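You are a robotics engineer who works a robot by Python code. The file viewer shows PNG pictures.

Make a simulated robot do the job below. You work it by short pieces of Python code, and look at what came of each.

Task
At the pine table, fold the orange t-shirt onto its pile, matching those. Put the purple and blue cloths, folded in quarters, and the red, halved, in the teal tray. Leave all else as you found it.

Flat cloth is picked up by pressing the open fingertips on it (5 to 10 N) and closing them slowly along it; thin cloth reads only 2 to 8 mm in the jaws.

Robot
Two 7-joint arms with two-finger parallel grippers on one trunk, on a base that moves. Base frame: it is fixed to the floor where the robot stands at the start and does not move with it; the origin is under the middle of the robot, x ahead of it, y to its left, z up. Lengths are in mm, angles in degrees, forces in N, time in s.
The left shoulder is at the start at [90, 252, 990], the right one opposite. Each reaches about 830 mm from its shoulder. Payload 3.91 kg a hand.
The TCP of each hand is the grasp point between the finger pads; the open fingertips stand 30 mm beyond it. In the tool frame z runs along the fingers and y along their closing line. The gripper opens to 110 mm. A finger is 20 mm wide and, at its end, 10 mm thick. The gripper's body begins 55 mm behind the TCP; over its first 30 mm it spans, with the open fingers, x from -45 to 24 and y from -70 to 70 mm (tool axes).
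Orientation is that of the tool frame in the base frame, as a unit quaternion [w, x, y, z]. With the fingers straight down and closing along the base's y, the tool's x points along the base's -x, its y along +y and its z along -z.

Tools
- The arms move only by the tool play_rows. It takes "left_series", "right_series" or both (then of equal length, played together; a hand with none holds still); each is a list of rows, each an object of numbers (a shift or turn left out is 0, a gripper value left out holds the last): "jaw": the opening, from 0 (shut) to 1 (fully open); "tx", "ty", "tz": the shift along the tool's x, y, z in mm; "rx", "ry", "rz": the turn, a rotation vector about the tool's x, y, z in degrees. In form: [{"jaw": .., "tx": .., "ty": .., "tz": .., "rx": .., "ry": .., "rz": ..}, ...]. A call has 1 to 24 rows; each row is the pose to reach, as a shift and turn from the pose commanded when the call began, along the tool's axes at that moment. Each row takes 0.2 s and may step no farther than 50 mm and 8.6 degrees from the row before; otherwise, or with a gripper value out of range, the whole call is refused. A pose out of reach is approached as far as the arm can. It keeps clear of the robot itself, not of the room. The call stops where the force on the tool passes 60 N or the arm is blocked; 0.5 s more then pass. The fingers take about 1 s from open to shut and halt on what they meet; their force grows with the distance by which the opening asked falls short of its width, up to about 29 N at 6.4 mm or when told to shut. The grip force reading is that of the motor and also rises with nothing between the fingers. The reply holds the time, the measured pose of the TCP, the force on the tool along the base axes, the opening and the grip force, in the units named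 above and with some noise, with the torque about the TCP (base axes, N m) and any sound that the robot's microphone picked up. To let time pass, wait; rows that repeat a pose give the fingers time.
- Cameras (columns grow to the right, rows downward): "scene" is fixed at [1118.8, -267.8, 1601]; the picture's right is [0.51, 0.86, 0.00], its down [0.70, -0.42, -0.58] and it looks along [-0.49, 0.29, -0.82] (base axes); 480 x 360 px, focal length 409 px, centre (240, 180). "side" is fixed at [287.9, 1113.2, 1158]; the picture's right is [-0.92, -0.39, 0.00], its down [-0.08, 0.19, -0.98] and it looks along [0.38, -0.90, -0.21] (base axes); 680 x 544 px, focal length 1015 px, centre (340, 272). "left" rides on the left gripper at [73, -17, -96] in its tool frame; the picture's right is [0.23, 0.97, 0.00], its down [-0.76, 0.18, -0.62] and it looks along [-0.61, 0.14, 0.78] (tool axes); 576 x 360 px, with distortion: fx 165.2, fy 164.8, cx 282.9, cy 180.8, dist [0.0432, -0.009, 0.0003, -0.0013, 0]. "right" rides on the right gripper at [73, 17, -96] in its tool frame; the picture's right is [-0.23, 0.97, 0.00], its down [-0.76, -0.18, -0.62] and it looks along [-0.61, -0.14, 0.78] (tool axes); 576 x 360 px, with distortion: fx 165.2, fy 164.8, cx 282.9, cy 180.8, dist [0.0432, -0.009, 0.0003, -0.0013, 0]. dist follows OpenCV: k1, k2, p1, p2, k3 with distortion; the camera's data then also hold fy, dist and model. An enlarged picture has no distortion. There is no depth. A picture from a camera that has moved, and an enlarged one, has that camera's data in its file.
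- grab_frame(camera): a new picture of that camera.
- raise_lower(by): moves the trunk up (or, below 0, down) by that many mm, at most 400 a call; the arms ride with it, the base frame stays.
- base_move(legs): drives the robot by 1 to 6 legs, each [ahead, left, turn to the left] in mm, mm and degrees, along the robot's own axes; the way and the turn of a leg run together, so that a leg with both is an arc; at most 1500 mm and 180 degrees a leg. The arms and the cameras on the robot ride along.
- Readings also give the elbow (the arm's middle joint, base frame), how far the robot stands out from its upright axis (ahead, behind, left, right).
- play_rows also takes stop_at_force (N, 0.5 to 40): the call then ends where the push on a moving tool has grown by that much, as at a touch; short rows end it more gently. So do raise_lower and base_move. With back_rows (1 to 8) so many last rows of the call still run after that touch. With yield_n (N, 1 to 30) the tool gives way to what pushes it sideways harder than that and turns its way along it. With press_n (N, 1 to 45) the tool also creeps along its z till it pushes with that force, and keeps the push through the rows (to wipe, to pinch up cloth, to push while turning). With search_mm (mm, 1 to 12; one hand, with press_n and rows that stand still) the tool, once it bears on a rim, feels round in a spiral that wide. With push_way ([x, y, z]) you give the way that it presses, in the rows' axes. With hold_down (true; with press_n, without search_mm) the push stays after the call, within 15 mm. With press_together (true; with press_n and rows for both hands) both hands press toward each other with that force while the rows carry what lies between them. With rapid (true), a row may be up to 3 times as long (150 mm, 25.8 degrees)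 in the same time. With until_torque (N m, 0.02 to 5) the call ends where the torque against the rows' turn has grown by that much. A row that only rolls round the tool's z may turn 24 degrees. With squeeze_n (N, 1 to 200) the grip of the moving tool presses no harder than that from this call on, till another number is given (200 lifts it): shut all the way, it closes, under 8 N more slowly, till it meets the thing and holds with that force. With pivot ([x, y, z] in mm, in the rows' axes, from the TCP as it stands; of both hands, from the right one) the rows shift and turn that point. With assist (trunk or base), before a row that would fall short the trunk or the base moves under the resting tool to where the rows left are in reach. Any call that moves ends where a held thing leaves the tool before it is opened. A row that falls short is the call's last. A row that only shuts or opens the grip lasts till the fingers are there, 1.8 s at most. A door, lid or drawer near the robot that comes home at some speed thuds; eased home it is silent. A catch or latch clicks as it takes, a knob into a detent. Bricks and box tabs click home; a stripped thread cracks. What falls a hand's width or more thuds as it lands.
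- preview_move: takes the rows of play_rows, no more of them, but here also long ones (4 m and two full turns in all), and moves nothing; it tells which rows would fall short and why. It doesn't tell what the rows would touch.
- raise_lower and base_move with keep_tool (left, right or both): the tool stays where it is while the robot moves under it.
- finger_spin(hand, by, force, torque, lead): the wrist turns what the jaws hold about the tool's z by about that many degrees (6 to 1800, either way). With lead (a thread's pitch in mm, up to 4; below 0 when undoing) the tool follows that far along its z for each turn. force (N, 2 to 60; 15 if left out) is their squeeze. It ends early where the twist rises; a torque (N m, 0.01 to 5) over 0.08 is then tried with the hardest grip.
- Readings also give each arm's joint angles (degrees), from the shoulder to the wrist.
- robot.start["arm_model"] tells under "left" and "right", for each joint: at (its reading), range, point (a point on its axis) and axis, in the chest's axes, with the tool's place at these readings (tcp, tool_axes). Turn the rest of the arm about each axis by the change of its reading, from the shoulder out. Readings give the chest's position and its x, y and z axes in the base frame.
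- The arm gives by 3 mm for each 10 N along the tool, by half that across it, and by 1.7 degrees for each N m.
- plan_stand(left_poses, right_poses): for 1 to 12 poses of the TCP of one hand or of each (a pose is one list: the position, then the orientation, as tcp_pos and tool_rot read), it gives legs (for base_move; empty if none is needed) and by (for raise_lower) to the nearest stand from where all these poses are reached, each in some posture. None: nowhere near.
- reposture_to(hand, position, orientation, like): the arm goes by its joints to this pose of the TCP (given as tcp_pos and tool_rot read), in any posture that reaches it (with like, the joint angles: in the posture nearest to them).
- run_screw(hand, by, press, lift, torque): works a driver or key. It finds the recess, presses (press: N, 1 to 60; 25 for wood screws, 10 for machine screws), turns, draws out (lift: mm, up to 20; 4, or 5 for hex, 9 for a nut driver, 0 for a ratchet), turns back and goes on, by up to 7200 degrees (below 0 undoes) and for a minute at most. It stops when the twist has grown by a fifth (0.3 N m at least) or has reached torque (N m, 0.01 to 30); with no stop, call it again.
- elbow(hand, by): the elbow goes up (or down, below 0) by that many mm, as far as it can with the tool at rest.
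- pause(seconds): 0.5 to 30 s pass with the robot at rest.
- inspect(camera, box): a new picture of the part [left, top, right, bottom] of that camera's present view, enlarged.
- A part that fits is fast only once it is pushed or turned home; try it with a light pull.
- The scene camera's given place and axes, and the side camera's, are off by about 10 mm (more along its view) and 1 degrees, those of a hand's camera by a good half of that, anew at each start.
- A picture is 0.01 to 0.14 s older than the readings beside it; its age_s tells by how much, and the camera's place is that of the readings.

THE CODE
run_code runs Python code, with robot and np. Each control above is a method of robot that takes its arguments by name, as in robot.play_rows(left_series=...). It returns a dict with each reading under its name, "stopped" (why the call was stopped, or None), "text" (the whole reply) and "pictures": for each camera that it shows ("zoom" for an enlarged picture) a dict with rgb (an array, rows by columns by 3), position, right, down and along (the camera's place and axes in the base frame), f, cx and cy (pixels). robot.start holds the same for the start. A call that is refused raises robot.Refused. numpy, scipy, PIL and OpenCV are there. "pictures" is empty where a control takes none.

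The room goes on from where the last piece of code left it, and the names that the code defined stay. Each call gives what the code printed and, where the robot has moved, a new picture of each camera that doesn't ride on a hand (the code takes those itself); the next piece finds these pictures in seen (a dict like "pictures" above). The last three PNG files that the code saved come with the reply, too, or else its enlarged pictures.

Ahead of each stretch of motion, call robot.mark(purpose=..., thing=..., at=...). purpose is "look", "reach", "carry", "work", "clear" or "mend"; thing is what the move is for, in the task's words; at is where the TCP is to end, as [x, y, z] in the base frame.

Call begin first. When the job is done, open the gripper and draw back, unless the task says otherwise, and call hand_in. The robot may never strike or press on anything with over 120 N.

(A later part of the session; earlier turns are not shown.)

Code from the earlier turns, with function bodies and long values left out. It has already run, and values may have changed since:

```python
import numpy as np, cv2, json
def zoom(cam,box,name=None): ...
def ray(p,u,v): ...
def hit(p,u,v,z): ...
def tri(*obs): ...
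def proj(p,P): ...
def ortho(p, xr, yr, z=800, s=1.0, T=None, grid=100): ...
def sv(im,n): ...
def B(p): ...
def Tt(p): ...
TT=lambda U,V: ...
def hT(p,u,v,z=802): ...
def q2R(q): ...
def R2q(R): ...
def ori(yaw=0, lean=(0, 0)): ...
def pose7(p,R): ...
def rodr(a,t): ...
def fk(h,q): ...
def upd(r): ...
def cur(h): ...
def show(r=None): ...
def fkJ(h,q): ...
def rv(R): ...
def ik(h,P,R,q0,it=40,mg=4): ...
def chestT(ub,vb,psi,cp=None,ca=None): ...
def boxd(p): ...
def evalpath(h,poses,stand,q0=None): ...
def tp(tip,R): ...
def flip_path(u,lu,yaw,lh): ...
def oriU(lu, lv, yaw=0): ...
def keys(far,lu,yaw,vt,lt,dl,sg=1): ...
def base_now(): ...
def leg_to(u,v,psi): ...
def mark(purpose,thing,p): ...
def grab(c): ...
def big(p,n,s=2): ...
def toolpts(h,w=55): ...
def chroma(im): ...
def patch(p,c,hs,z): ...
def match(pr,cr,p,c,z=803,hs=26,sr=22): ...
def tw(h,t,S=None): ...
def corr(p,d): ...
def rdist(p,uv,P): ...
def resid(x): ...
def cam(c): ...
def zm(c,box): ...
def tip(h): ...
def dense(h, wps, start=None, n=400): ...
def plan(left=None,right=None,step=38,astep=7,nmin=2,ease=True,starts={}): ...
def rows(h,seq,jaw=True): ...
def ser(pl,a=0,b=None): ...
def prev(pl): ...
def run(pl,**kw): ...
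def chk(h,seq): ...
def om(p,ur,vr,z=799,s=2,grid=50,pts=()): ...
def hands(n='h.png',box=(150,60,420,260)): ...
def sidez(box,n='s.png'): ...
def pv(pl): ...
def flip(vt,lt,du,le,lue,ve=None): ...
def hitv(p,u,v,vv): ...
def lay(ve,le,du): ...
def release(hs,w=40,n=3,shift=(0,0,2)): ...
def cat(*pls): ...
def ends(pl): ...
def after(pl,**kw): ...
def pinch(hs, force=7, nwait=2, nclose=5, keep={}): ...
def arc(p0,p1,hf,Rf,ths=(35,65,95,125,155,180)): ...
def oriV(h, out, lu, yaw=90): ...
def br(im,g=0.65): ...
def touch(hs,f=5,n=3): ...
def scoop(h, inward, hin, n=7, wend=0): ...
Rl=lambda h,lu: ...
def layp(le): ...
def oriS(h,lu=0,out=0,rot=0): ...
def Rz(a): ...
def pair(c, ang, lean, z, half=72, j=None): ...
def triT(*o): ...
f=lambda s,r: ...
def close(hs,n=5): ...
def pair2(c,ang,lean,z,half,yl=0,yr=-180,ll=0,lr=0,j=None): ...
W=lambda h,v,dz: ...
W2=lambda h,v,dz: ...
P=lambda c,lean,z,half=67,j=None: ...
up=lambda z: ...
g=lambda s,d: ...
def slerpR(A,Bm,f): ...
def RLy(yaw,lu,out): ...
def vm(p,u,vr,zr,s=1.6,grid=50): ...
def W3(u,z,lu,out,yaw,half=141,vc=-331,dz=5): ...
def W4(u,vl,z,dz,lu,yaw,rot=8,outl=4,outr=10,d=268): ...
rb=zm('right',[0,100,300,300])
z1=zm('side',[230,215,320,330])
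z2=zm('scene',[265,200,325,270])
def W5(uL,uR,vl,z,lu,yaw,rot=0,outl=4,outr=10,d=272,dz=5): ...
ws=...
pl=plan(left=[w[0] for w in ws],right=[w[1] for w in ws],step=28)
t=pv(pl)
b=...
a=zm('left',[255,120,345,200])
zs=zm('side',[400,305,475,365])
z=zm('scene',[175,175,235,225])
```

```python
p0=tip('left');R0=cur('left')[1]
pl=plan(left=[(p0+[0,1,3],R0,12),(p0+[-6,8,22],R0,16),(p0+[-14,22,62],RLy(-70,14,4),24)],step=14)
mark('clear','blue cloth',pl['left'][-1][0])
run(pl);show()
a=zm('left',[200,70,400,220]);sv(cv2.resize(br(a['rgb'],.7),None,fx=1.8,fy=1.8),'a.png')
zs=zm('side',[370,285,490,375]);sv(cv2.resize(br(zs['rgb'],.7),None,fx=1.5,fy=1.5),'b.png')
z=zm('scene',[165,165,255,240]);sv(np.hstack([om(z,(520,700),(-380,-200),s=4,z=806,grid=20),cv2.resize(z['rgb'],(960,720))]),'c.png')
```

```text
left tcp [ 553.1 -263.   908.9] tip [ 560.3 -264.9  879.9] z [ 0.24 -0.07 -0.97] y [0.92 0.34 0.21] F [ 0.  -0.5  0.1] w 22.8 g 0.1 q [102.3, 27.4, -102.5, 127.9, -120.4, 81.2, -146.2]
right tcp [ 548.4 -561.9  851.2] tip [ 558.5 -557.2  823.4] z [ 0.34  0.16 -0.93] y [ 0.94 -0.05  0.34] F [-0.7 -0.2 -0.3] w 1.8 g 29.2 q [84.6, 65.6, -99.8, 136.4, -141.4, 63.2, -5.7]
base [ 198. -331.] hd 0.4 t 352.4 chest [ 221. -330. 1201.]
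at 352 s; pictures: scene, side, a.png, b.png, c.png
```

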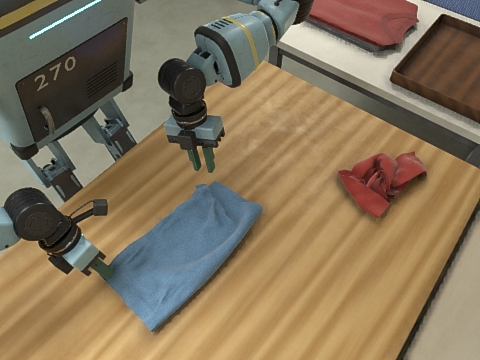

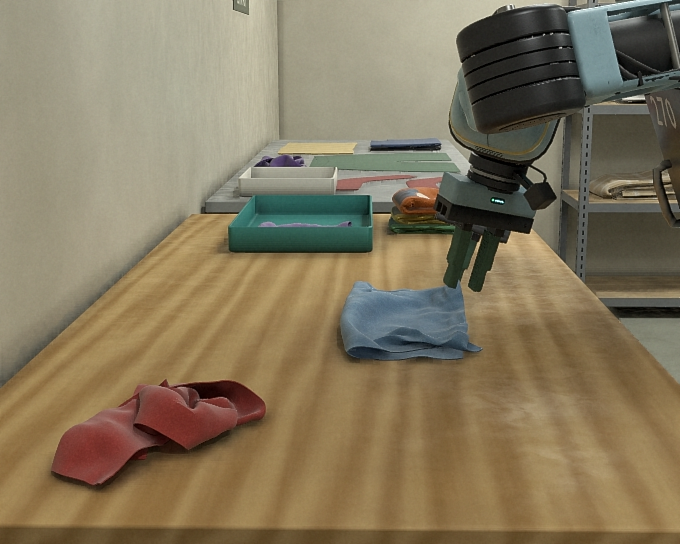

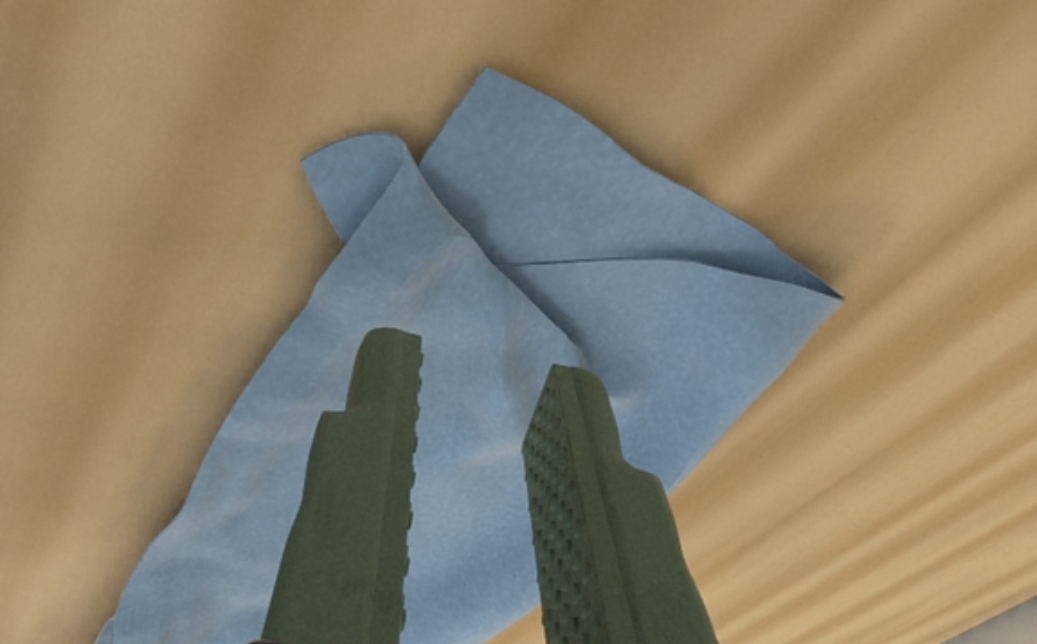

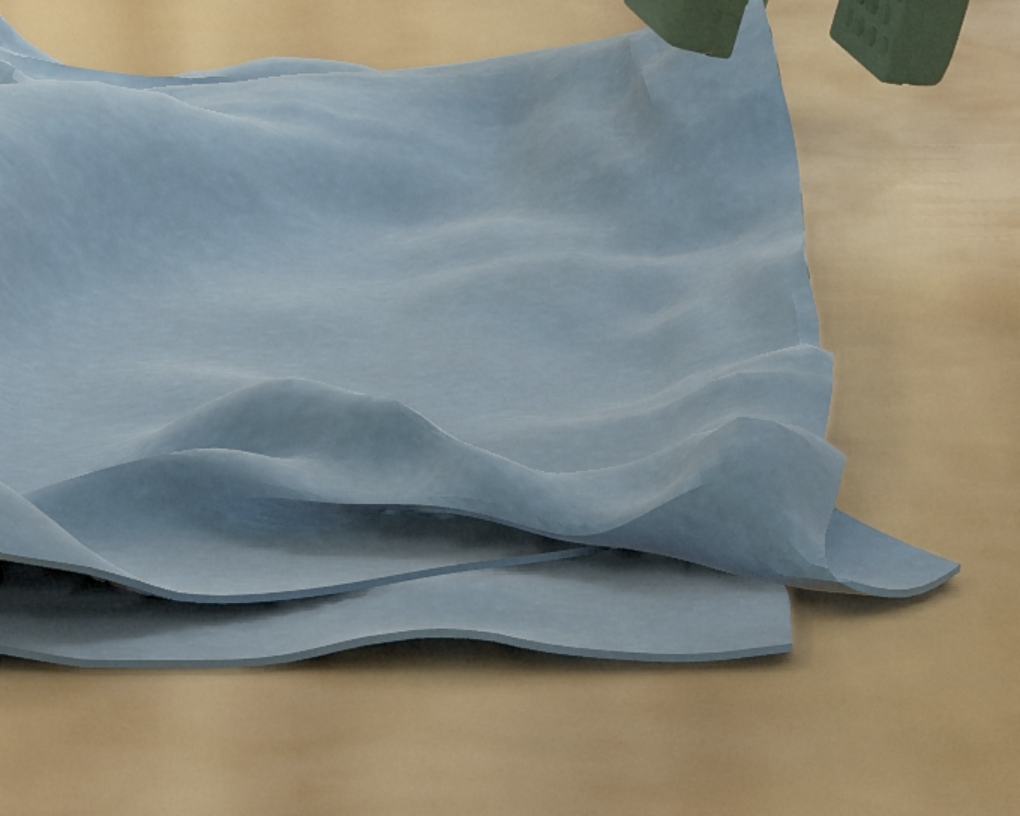

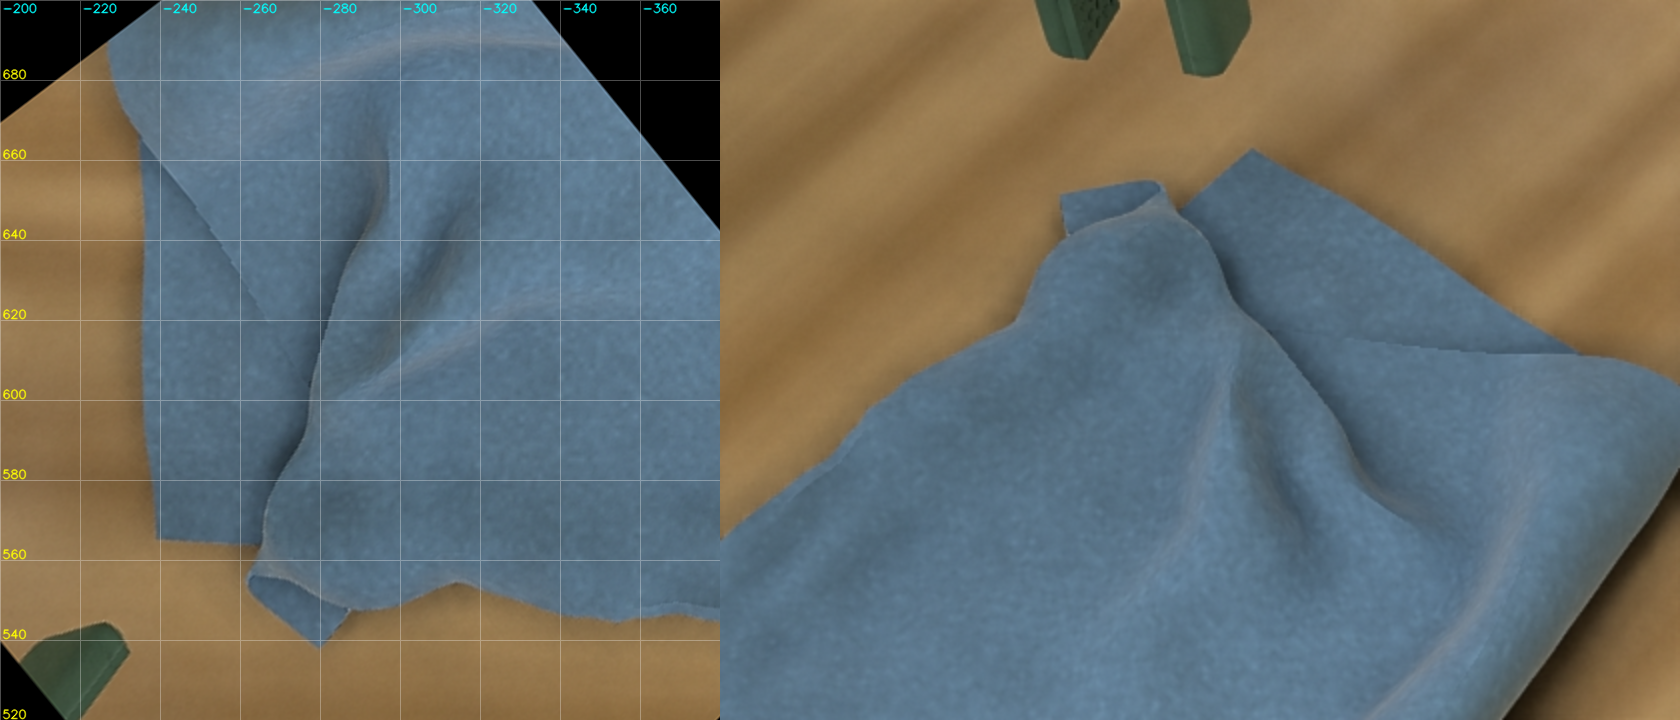

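```python
pR=tip('right');RR=cur('right')[1]
vm_=-403
RLs=oriU(6,0,90);RRs=oriU(-12,0,-180)
print(RLs.round(2),RRs.round(2))
pl=plan(right=[(pR+[3,0,-3],RR,16),(pR+[-12,-6,14],RR,24),(pR+[-10,-6,60],oriS('right',12,8,-12),30),((630,-500,895),oriU(0,3,-140),40),((698,vm_,860),RRs,44)],
        left=[((560,-267,882),RLy(-50,13,4),26),((560,-272,886),RLy(-25,12,4),30),((560,-285,890),RLy(5,10,3),36),((559,-335,885),RLy(50,8,2),46),((558,vm_,860),RLs,52)],astep=8.2)
print(pv(pl))
p2=after(pl,left=[((558,vm_,800),RLs,52)],right=[((698,vm_,806),RRs,44)])
print(pv(p2))
```

```text
[[-0.   -0.99  0.1 ]
 [-1.    0.    0.  ]
 [-0.   -0.1  -0.99]] [[ 0.98  0.   -0.21]
 [ 0.   -1.    0.  ]
 [-0.21 -0.   -0.98]]
(21, 'every row is in reach')
(24, 'every row is in reach')
at 352 s; pictures: scene, side
```

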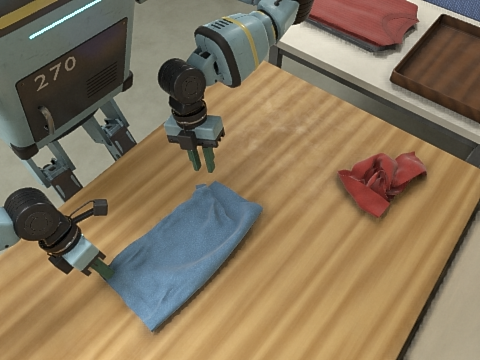

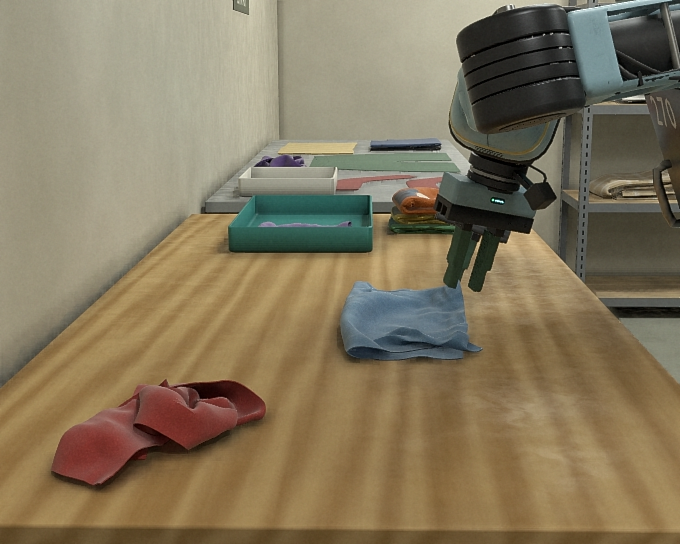

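```python
RRs=oriU(-5,0,-180)
pl=plan(right=[(pR+[3,0,-3],RR,16),(pR+[-12,-6,14],RR,24),(pR+[-10,-6,60],oriS('right',12,8,-12),30),((630,-500,895),oriU(0,3,-140),40),((698,vm_,865),RRs,44)],
        left=[((560,-267,882),RLy(-50,13,4),26),((560,-272,886),RLy(-25,12,4),30),((560,-285,890),RLy(5,10,3),36),((559,-335,885),RLy(50,8,2),46),((558,vm_,860),RLs,52)],astep=8.2)
k=10
print([ (r[0]+30*r[1][:,2]).round().tolist() for r in pl['right']])
mark('clear','blue cloth',pl['right'][k-1][0])
run({h:s[:k] for h,s in pl.items()});show()
z=zm('scene',[80,160,290,345]);sv(om(z,(500,760),(-620,-200),s=3,z=806,grid=20),'a.png')
zs=zm('side',[320,250,500,380]);sv(cv2.resize(br(zs['rgb'],.7),None,fx=1.5,fy=1.5),'b.png')
b=cam('right');sv(om(b,(500,760),(-620,-300),s=3,z=809,grid=20),'c.png')
```

```text
[[560.0, -557.0, 822.0], [561.0, -557.0, 821.0], [562.0, -557.0, 820.0], [558.0, -559.0, 823.0], [551.0, -561.0, 829.0], [547.0, -563.0, 837.0], [547.0, -563.0, 847.0], [547.0, -563.0, 862.0], [548.0, -563.0, 876.0], [549.0, -563.0, 884.0], [556.0, -559.0, 887.0], [569.0, -549.0, 890.0], [587.0, -537.0, 892.0], [605.0, -522.0, 894.0], [624.0, -506.0, 895.0], [638.0, -491.0, 895.0], [652.0, -474.0, 891.0], [666.0, -456.0, 886.0], [679.0, -436.0, 879.0], [692.0, -414.0, 870.0], [698.0, -403.0, 865.0]]
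left tcp [ 554.4 -284.1  919.5] tip [ 559.3 -285.7  890. ] z [ 0.17 -0.05 -0.98] y [-0.09  0.99 -0.07] F [ 0.3 -0.4  0.4] w 34.8 g 0.0 q [91.5, 24.3, -88.4, 123.5, -117.8, 92.4, -76.9]
right tcp [ 541.8 -565.7  912.8] tip [ 548.7 -563.2  883.7] z [ 0.23  0.08 -0.97] y [ 0.95 -0.22  0.21] F [-0.2 -0.3 -0.1] w 29.8 g 0.0 q [91.8, 65.6, -92.4, 140.4, -122.1, 76.1, 0.8]
base [ 198. -331.] hd 0.4 t 354.8 chest [ 221. -329. 1201.]
at 355 s; pictures: scene, side, a.png, b.png, c.png
```

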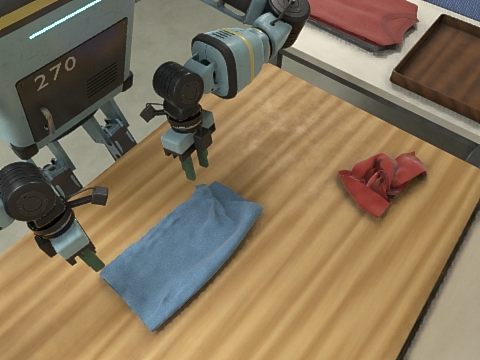

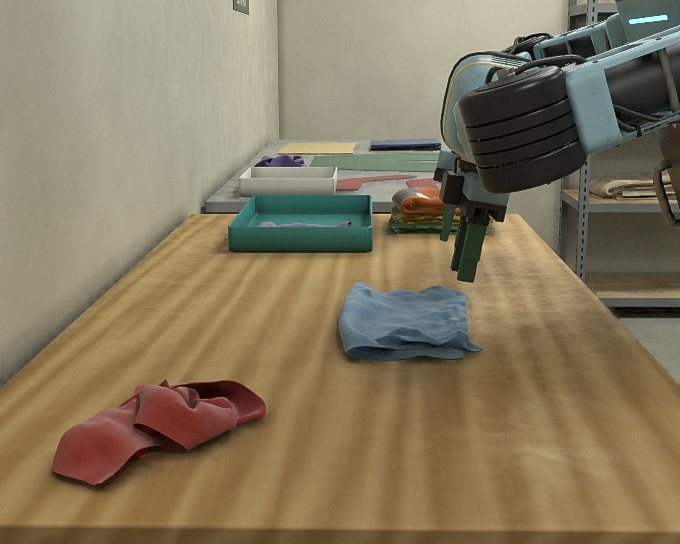

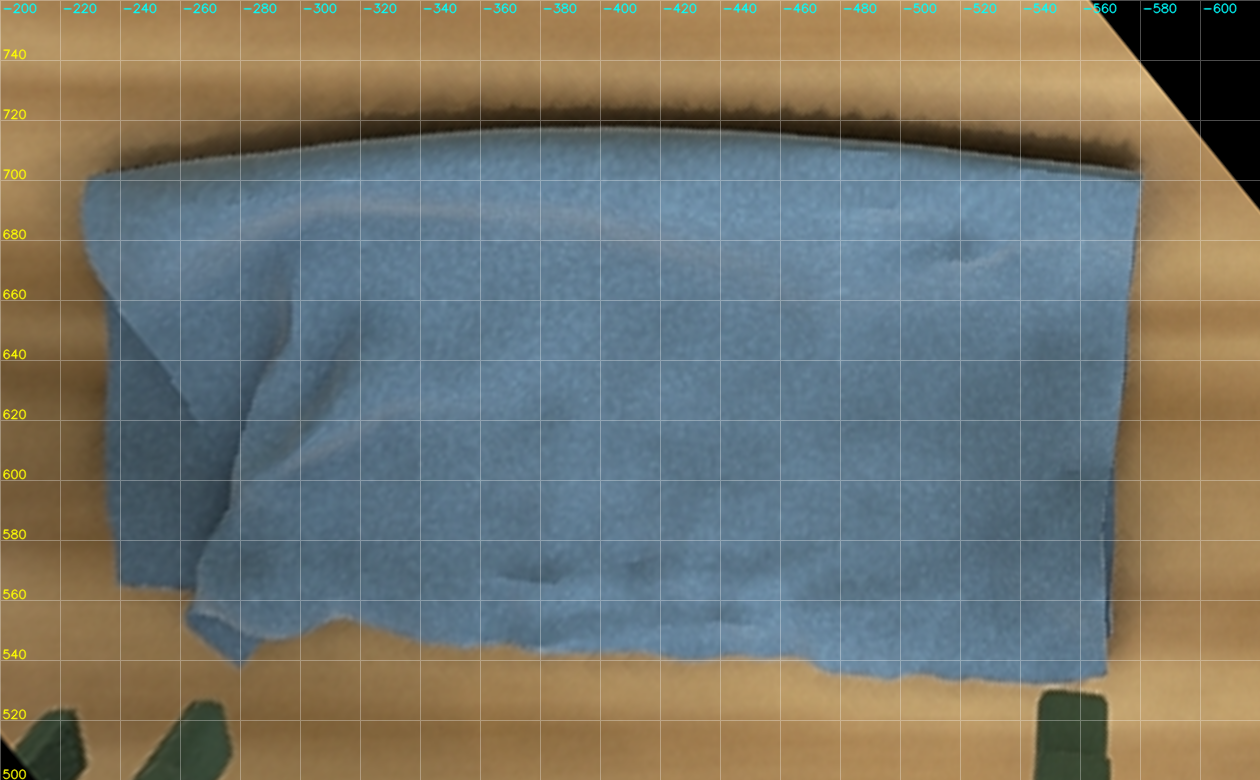

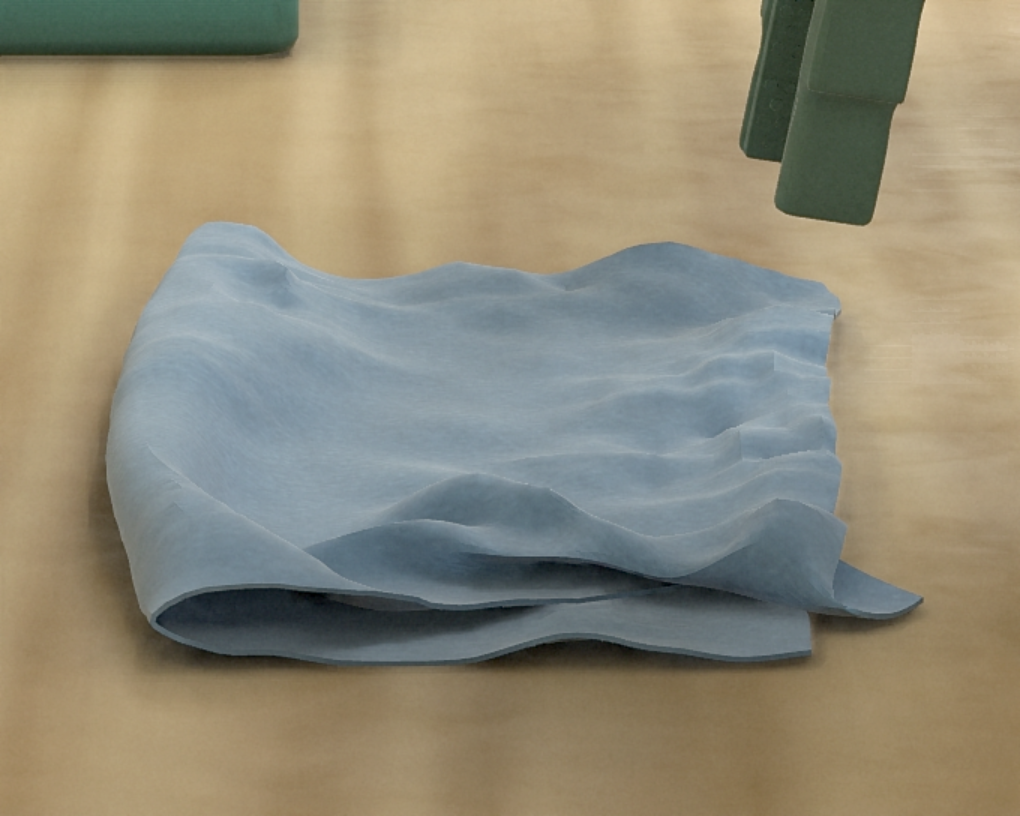

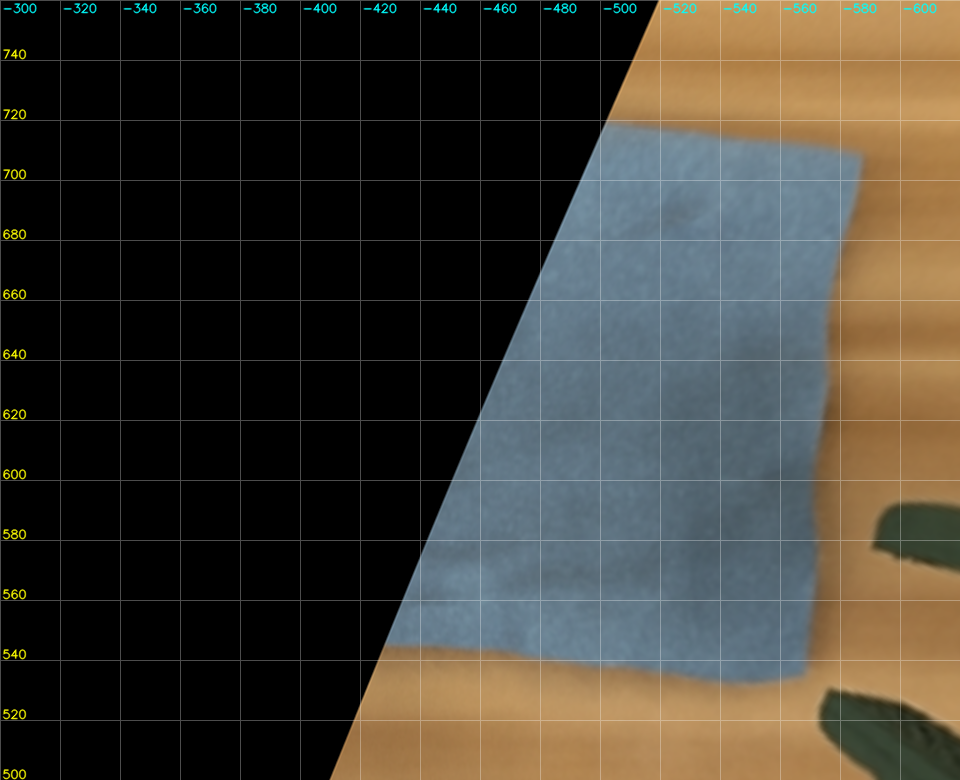

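```python
vm_=-404
pl=plan(right=[((630,-500,893),oriU(0,3,-140),40),((698,vm_-6,862),RRs,44),((701,vm_,813),RRs,44)],
        left=[((559,-335,882),RLy(50,8,2),46),((559,vm_+8,850),oriU(6,0,88),52),((560,vm_,805),RLs,52)],astep=8.2,step=30)
t=pv(pl);print(t)
if 'every row' in t[1]:
    mark('reach','blue cloth',pl['left'][-1][0])
    run(pl);touch(['left','right'],5,4)
    a,b=hands('a.png',box=(170,70,400,250))
    zs=zm('side',[320,250,500,380]);sv(cv2.resize(br(zs['rgb'],.7),None,fx=1.5,fy=1.5),'b.png')
```

```text
(13, 'every row is in reach')
left tcp [ 556.5 -404.4  831.4] tip [ 559.7 -404.5  801.6] z [ 0.11 -0.   -0.99] y [-0.99  0.01 -0.11] F [ 0.3 -0.1  7.3] w 51.8 g 0.1 q [77.1, 1.7, -87.5, 95.2, -129.0, 93.9, 0.2]
right tcp [ 703.3 -403.5  839.6] tip [ 700.7 -403.4  809.7] z [-0.09  0.01 -1.  ] y [ 0.   -1.   -0.01] F [-0.9 -0.2  3.7] w 43.8 g 0.2 q [90.0, 18.2, -88.5, 77.5, -103.2, 83.5, 60.0]
base [ 198. -331.] hd 0.4 t 359.2 chest [ 220. -329. 1202.]
at 359 s; pictures: scene, side, a.png, b.png
```

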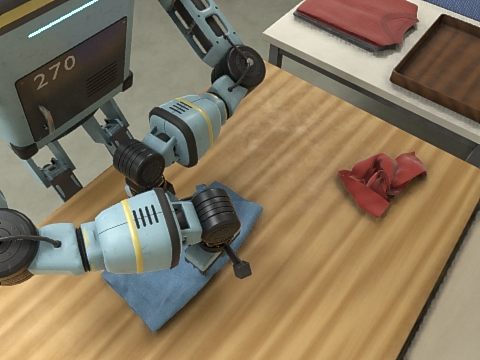

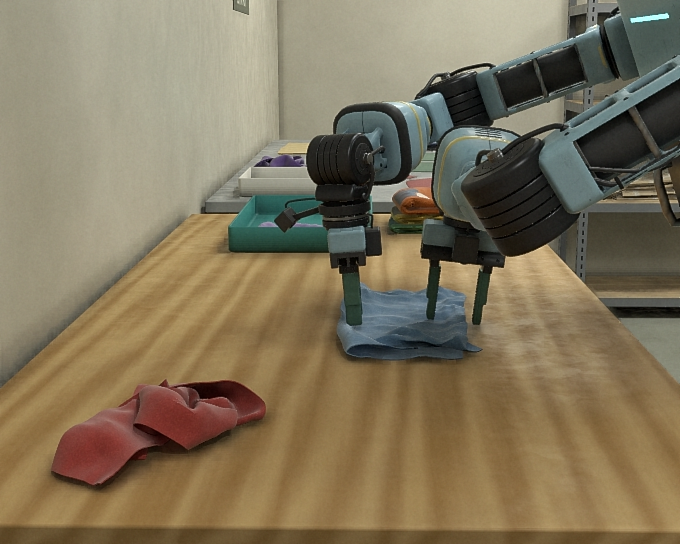

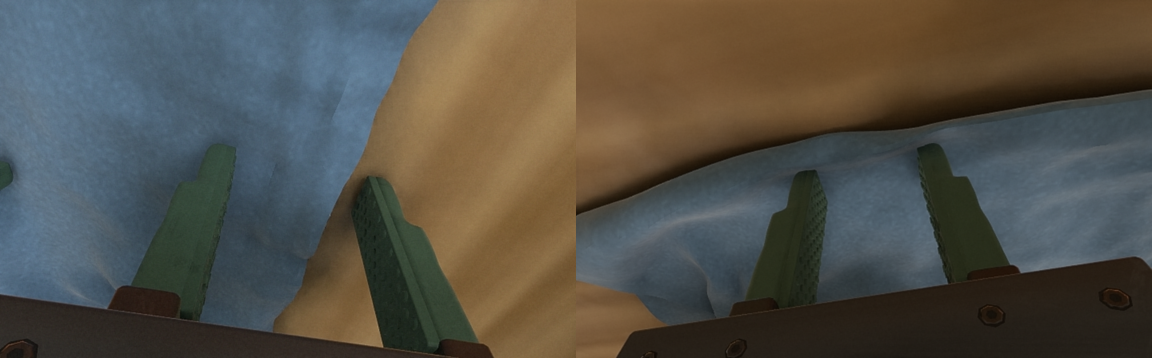

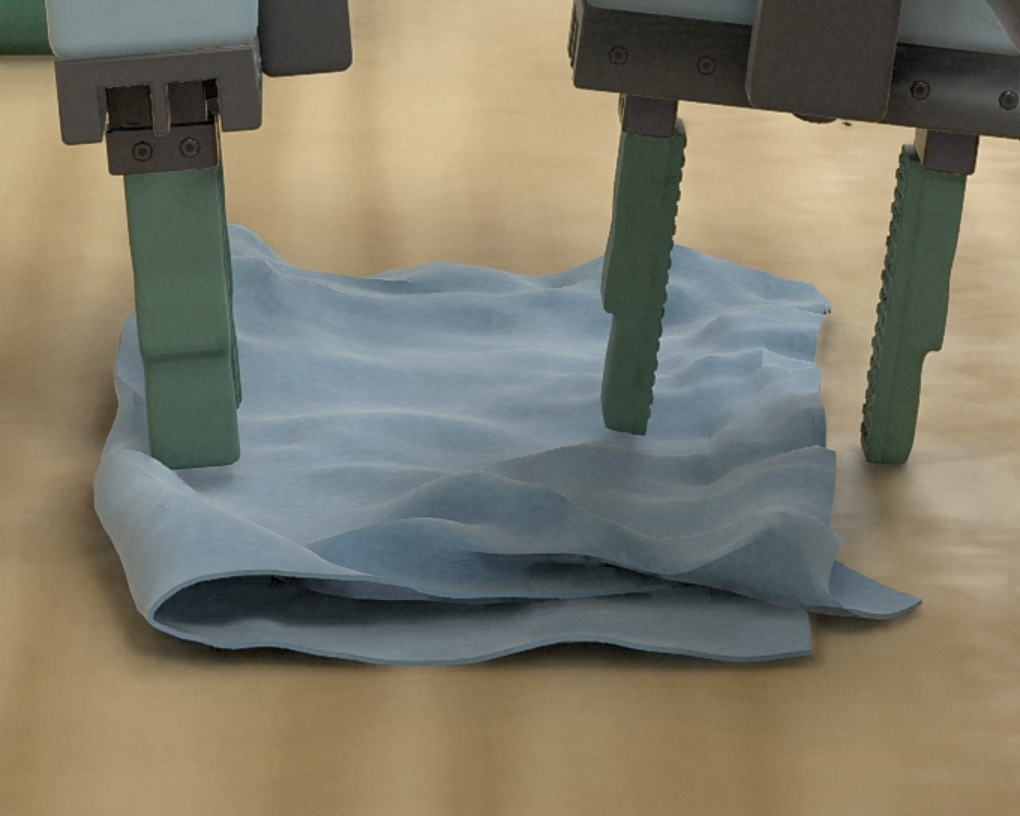

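```python
mark('work','blue cloth',cur('left')[0]+[22,0,0])
run({'left':scoop('left',(1,0,0),2.5,n=6)})
pinch(['right'],7,nwait=1,nclose=4)
a,b=hands('a.png',box=(170,70,400,250))
zs=zm('side',[320,250,500,380]);sv(cv2.resize(br(zs['rgb'],.7),None,fx=1.5,fy=1.5),'b.png')
```

```text
left tcp [ 579.4 -404.9  830.2] tip [ 582.7 -405.2  800.4] z [ 0.11 -0.01 -0.99] y [-0.99  0.   -0.11] F [ 1.2 -1.4  5.7] w 2.8 g 29.4 q [78.1, 1.4, -86.7, 91.3, -128.4, 92.1, -2.7]
right tcp [ 703.3 -403.9  837.6] tip [ 700.9 -403.8  807.7] z [-0.08  0.   -1.  ] y [ 0. -1. -0.] F [ 0.2 -1.7  7.1] w 2.6 g 10.4 q [89.9, 18.1, -88.6, 77.4, -103.6, 83.4, 60.2]
base [ 198. -331.] hd 0.4 t 368.6 chest [ 220. -330. 1202.]
at 369 s; pictures: scene, side, a.png, b.png
```

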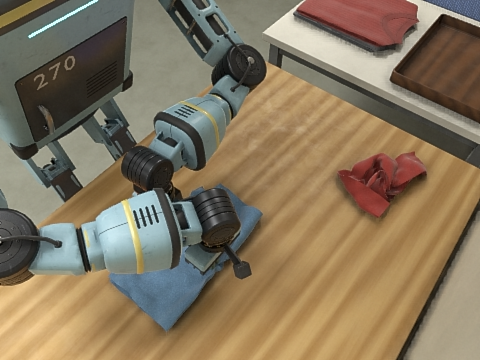

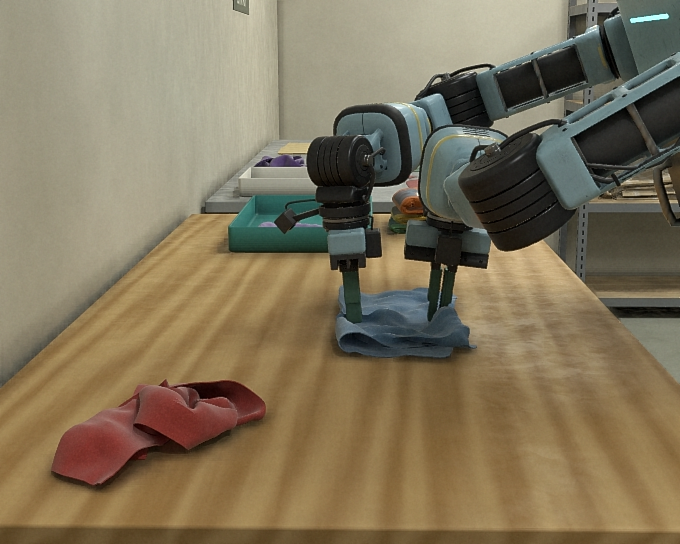

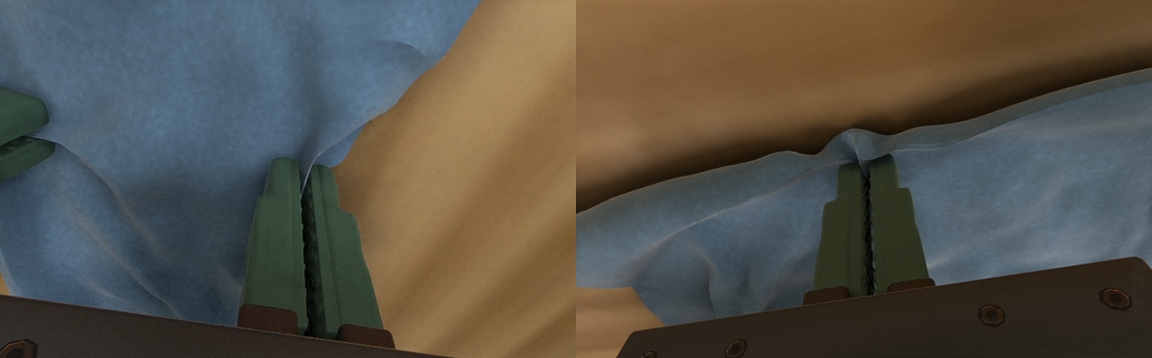

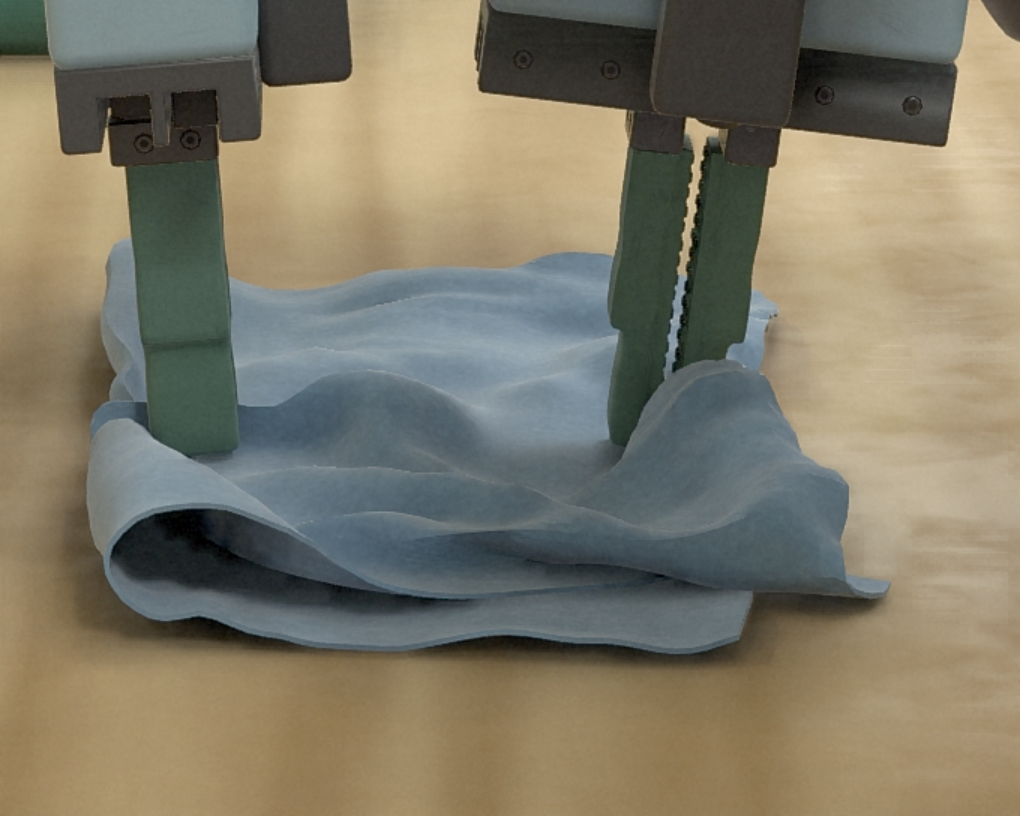

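```python
a0=zm('left',[260,125,340,190])
pl=plan(left=[((580,-405,842),RLs,None)],right=[((701,-404,848),oriU(-6,0,-180),None)],step=16)
mark('carry','blue cloth',pl['left'][-1][0])
run(pl);show()
a,b=hands('a.png',box=(170,70,400,250))
zs=zm('side',[320,250,500,380]);sv(cv2.resize(br(zs['rgb'],.7),None,fx=1.5,fy=1.5),'b.png')
a1=zm('left',[260,125,340,190]);sv(np.hstack([br(a0['rgb'],.7),br(a1['rgb'],.7)]),'c.png')
```

```text
left tcp [ 577.3 -404.6  869.5] tip [ 580.4 -404.5  839.7] z [ 0.1   0.   -0.99] y [-0.99  0.   -0.1 ] F [ 0.5 -0.5  0. ] w 2.8 g 29.2 q [81.1, 1.2, -84.1, 94.8, -124.8, 96.9, -1.1]
right tcp [ 704.3 -404.2  875.8] tip [ 701.1 -404.1  846. ] z [-0.11  0.01 -0.99] y [ 0.   -1.   -0.01] F [-0.2 -0.3  0.2] w 2.4 g 9.6 q [92.9, 18.9, -86.6, 79.5, -100.2, 87.5, 60.6]
base [ 198. -331.] hd 0.4 t 369.9 chest [ 221. -330. 1202.]
at 370 s; pictures: scene, side, a.png, b.png, c.png
```

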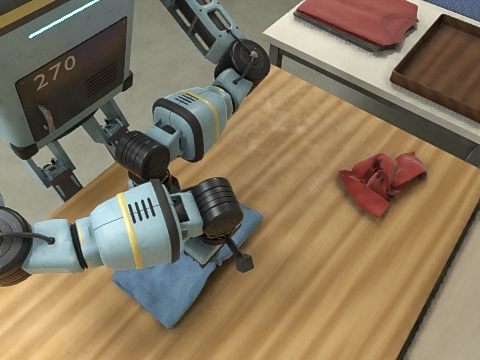

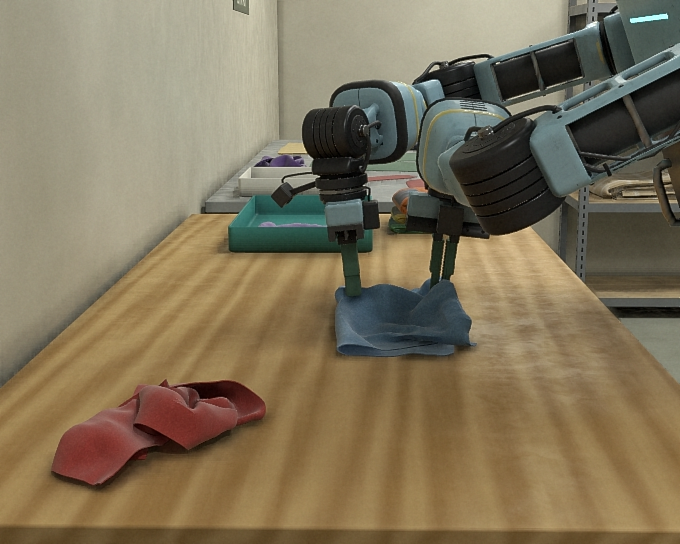

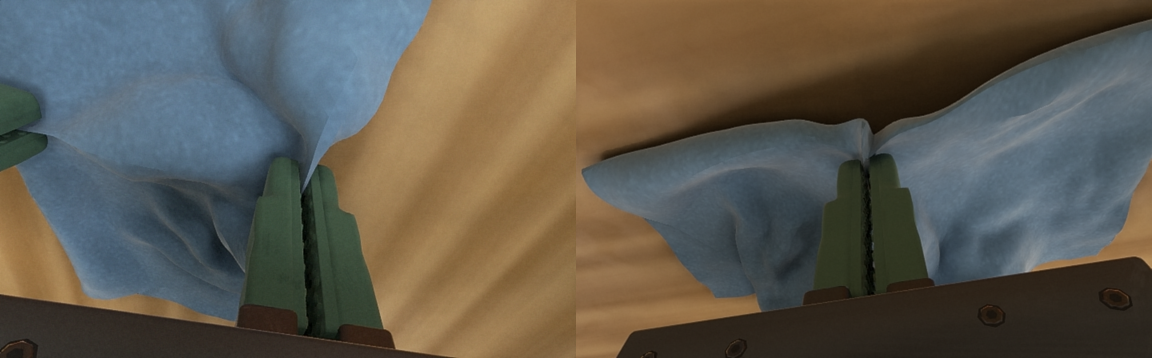

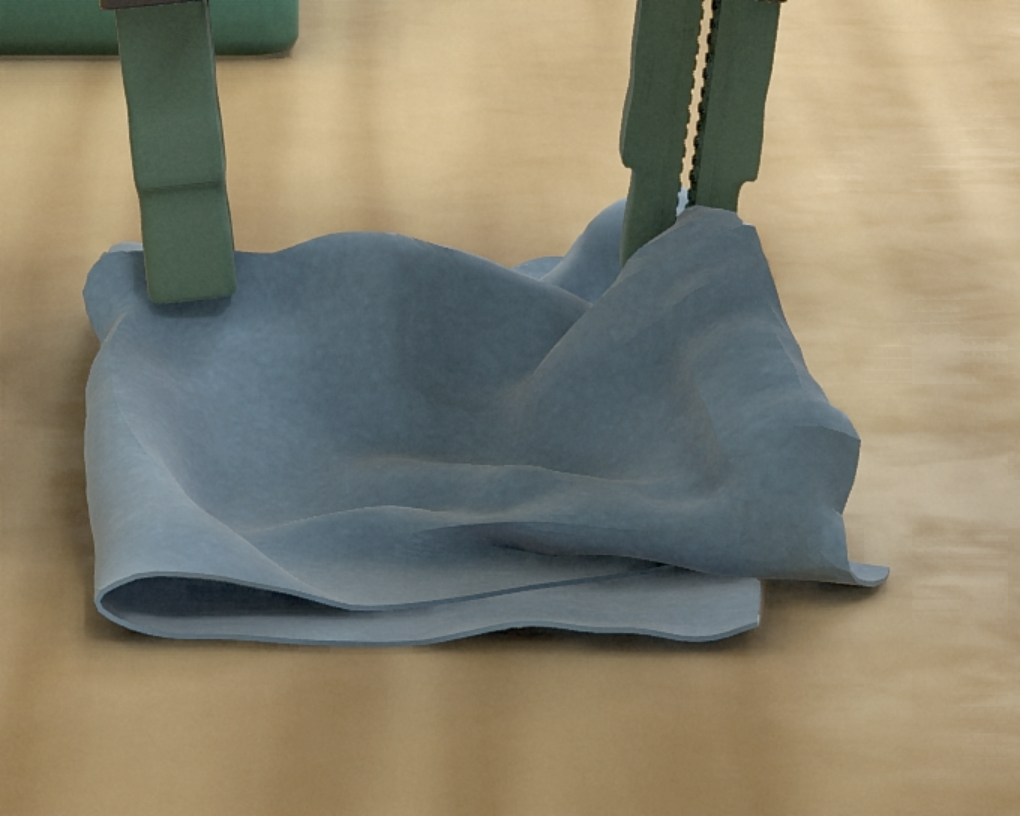

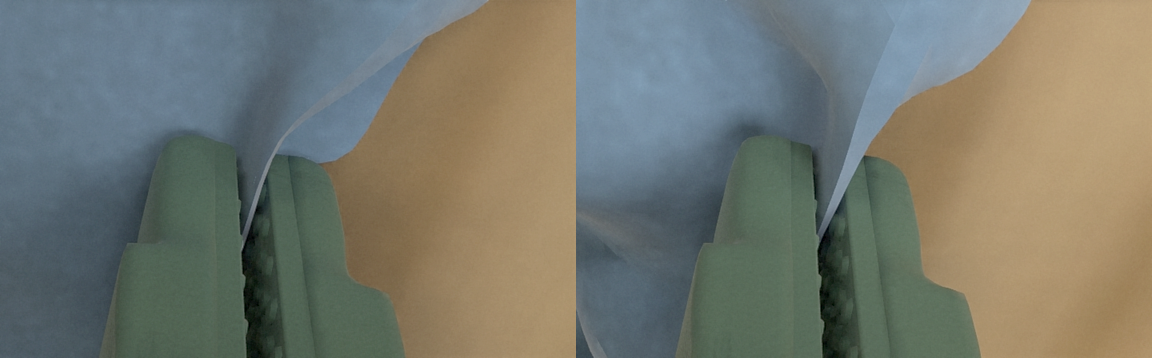

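```python
la=zm('left',[150,0,450,260]);print(Tt(la['position']).round())
sv(om(la,(500,700),(-600,-330),s=3.5,z=800,grid=20),'a.png')
z=zm('scene',[90,235,200,340]);big(z,'b.png',2)
zs=zm('side',[410,265,490,365]);sv(cv2.resize(br(zs['rgb'],.6),None,fx=1.5,fy=1.5),'c.png')
```

```text
[ 590. -474.  956.]
at 370 s; pictures: a.png, b.png, c.png
```

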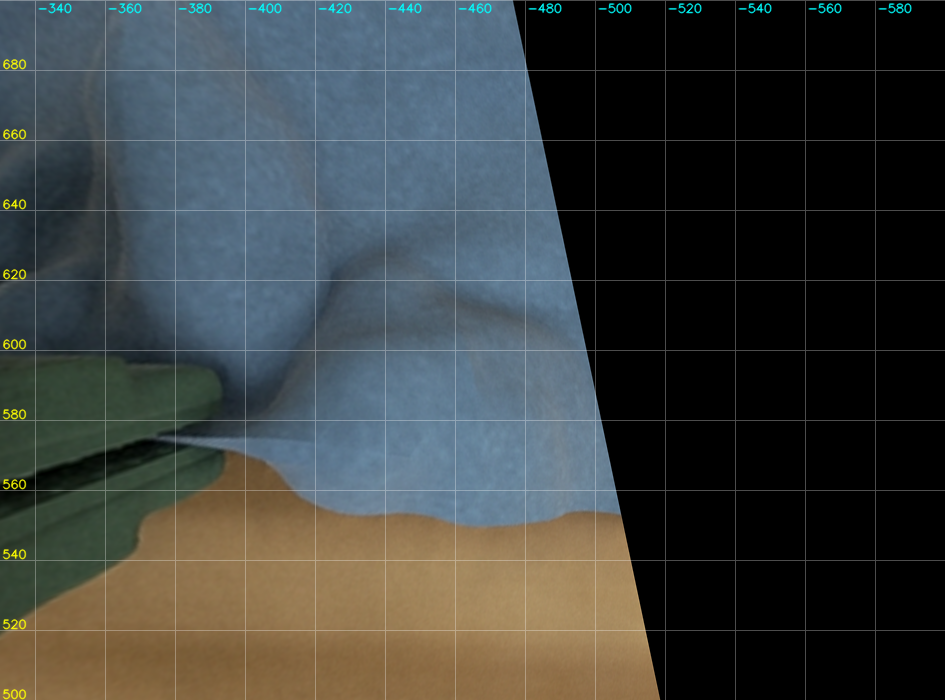

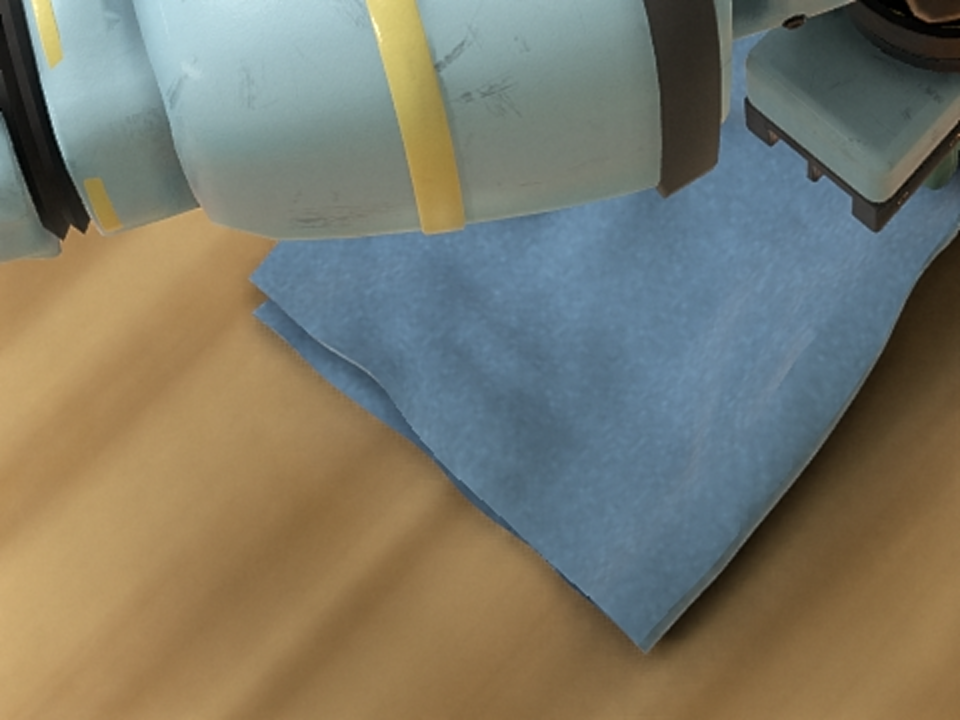

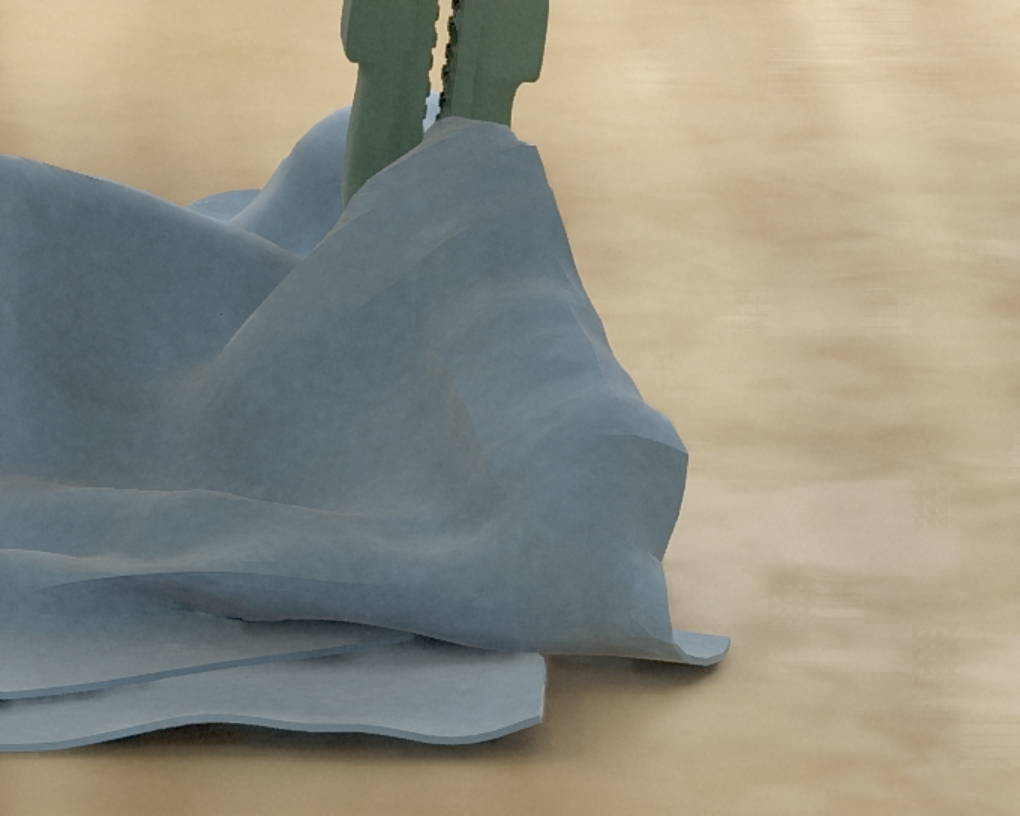

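```python
pl=plan(left=[((580,-405,872),oriU(15,0,90),None)],right=[((701,-404,878),oriU(-6,0,-180),None)],step=16)
t=pv(pl);print(t)
mark('carry','blue cloth',pl['left'][-1][0])
run(pl);show()
la=zm('left',[170,0,450,260]);print(Tt(la['position']).round());big(la,'a.png',2)
zs=zm('side',[320,240,500,380]);sv(cv2.resize(br(zs['rgb'],.7),None,fx=1.5,fy=1.5),'b.png')
z=zm('scene',[90,235,200,340]);big(z,'c.png',2)
```

```text
(4, 'every row is in reach')
left tcp [ 571.7 -405.4  901.3] tip [ 579.5 -405.3  872.3] z [ 0.26  0.   -0.97] y [-0.97 -0.   -0.26] F [ 0.5 -0.5  0. ] w 2.8 g 28.7 q [85.5, 1.0, -86.7, 102.4, -128.9, 99.9, 6.3]
right tcp [ 703.7 -403.5  907.6] tip [ 700.5 -403.6  877.8] z [-0.11 -0.   -0.99] y [-0. -1.  0.] F [-0.1 -0.7  0.1] w 2.4 g 9.6 q [95.7, 19.3, -85.2, 81.8, -98.4, 90.9, 62.6]
base [ 198. -331.] hd 0.4 t 371.1 chest [ 221. -330. 1201.]
[ 571. -474.  989.]
at 371 s; pictures: scene, side, a.png, b.png, c.png
```

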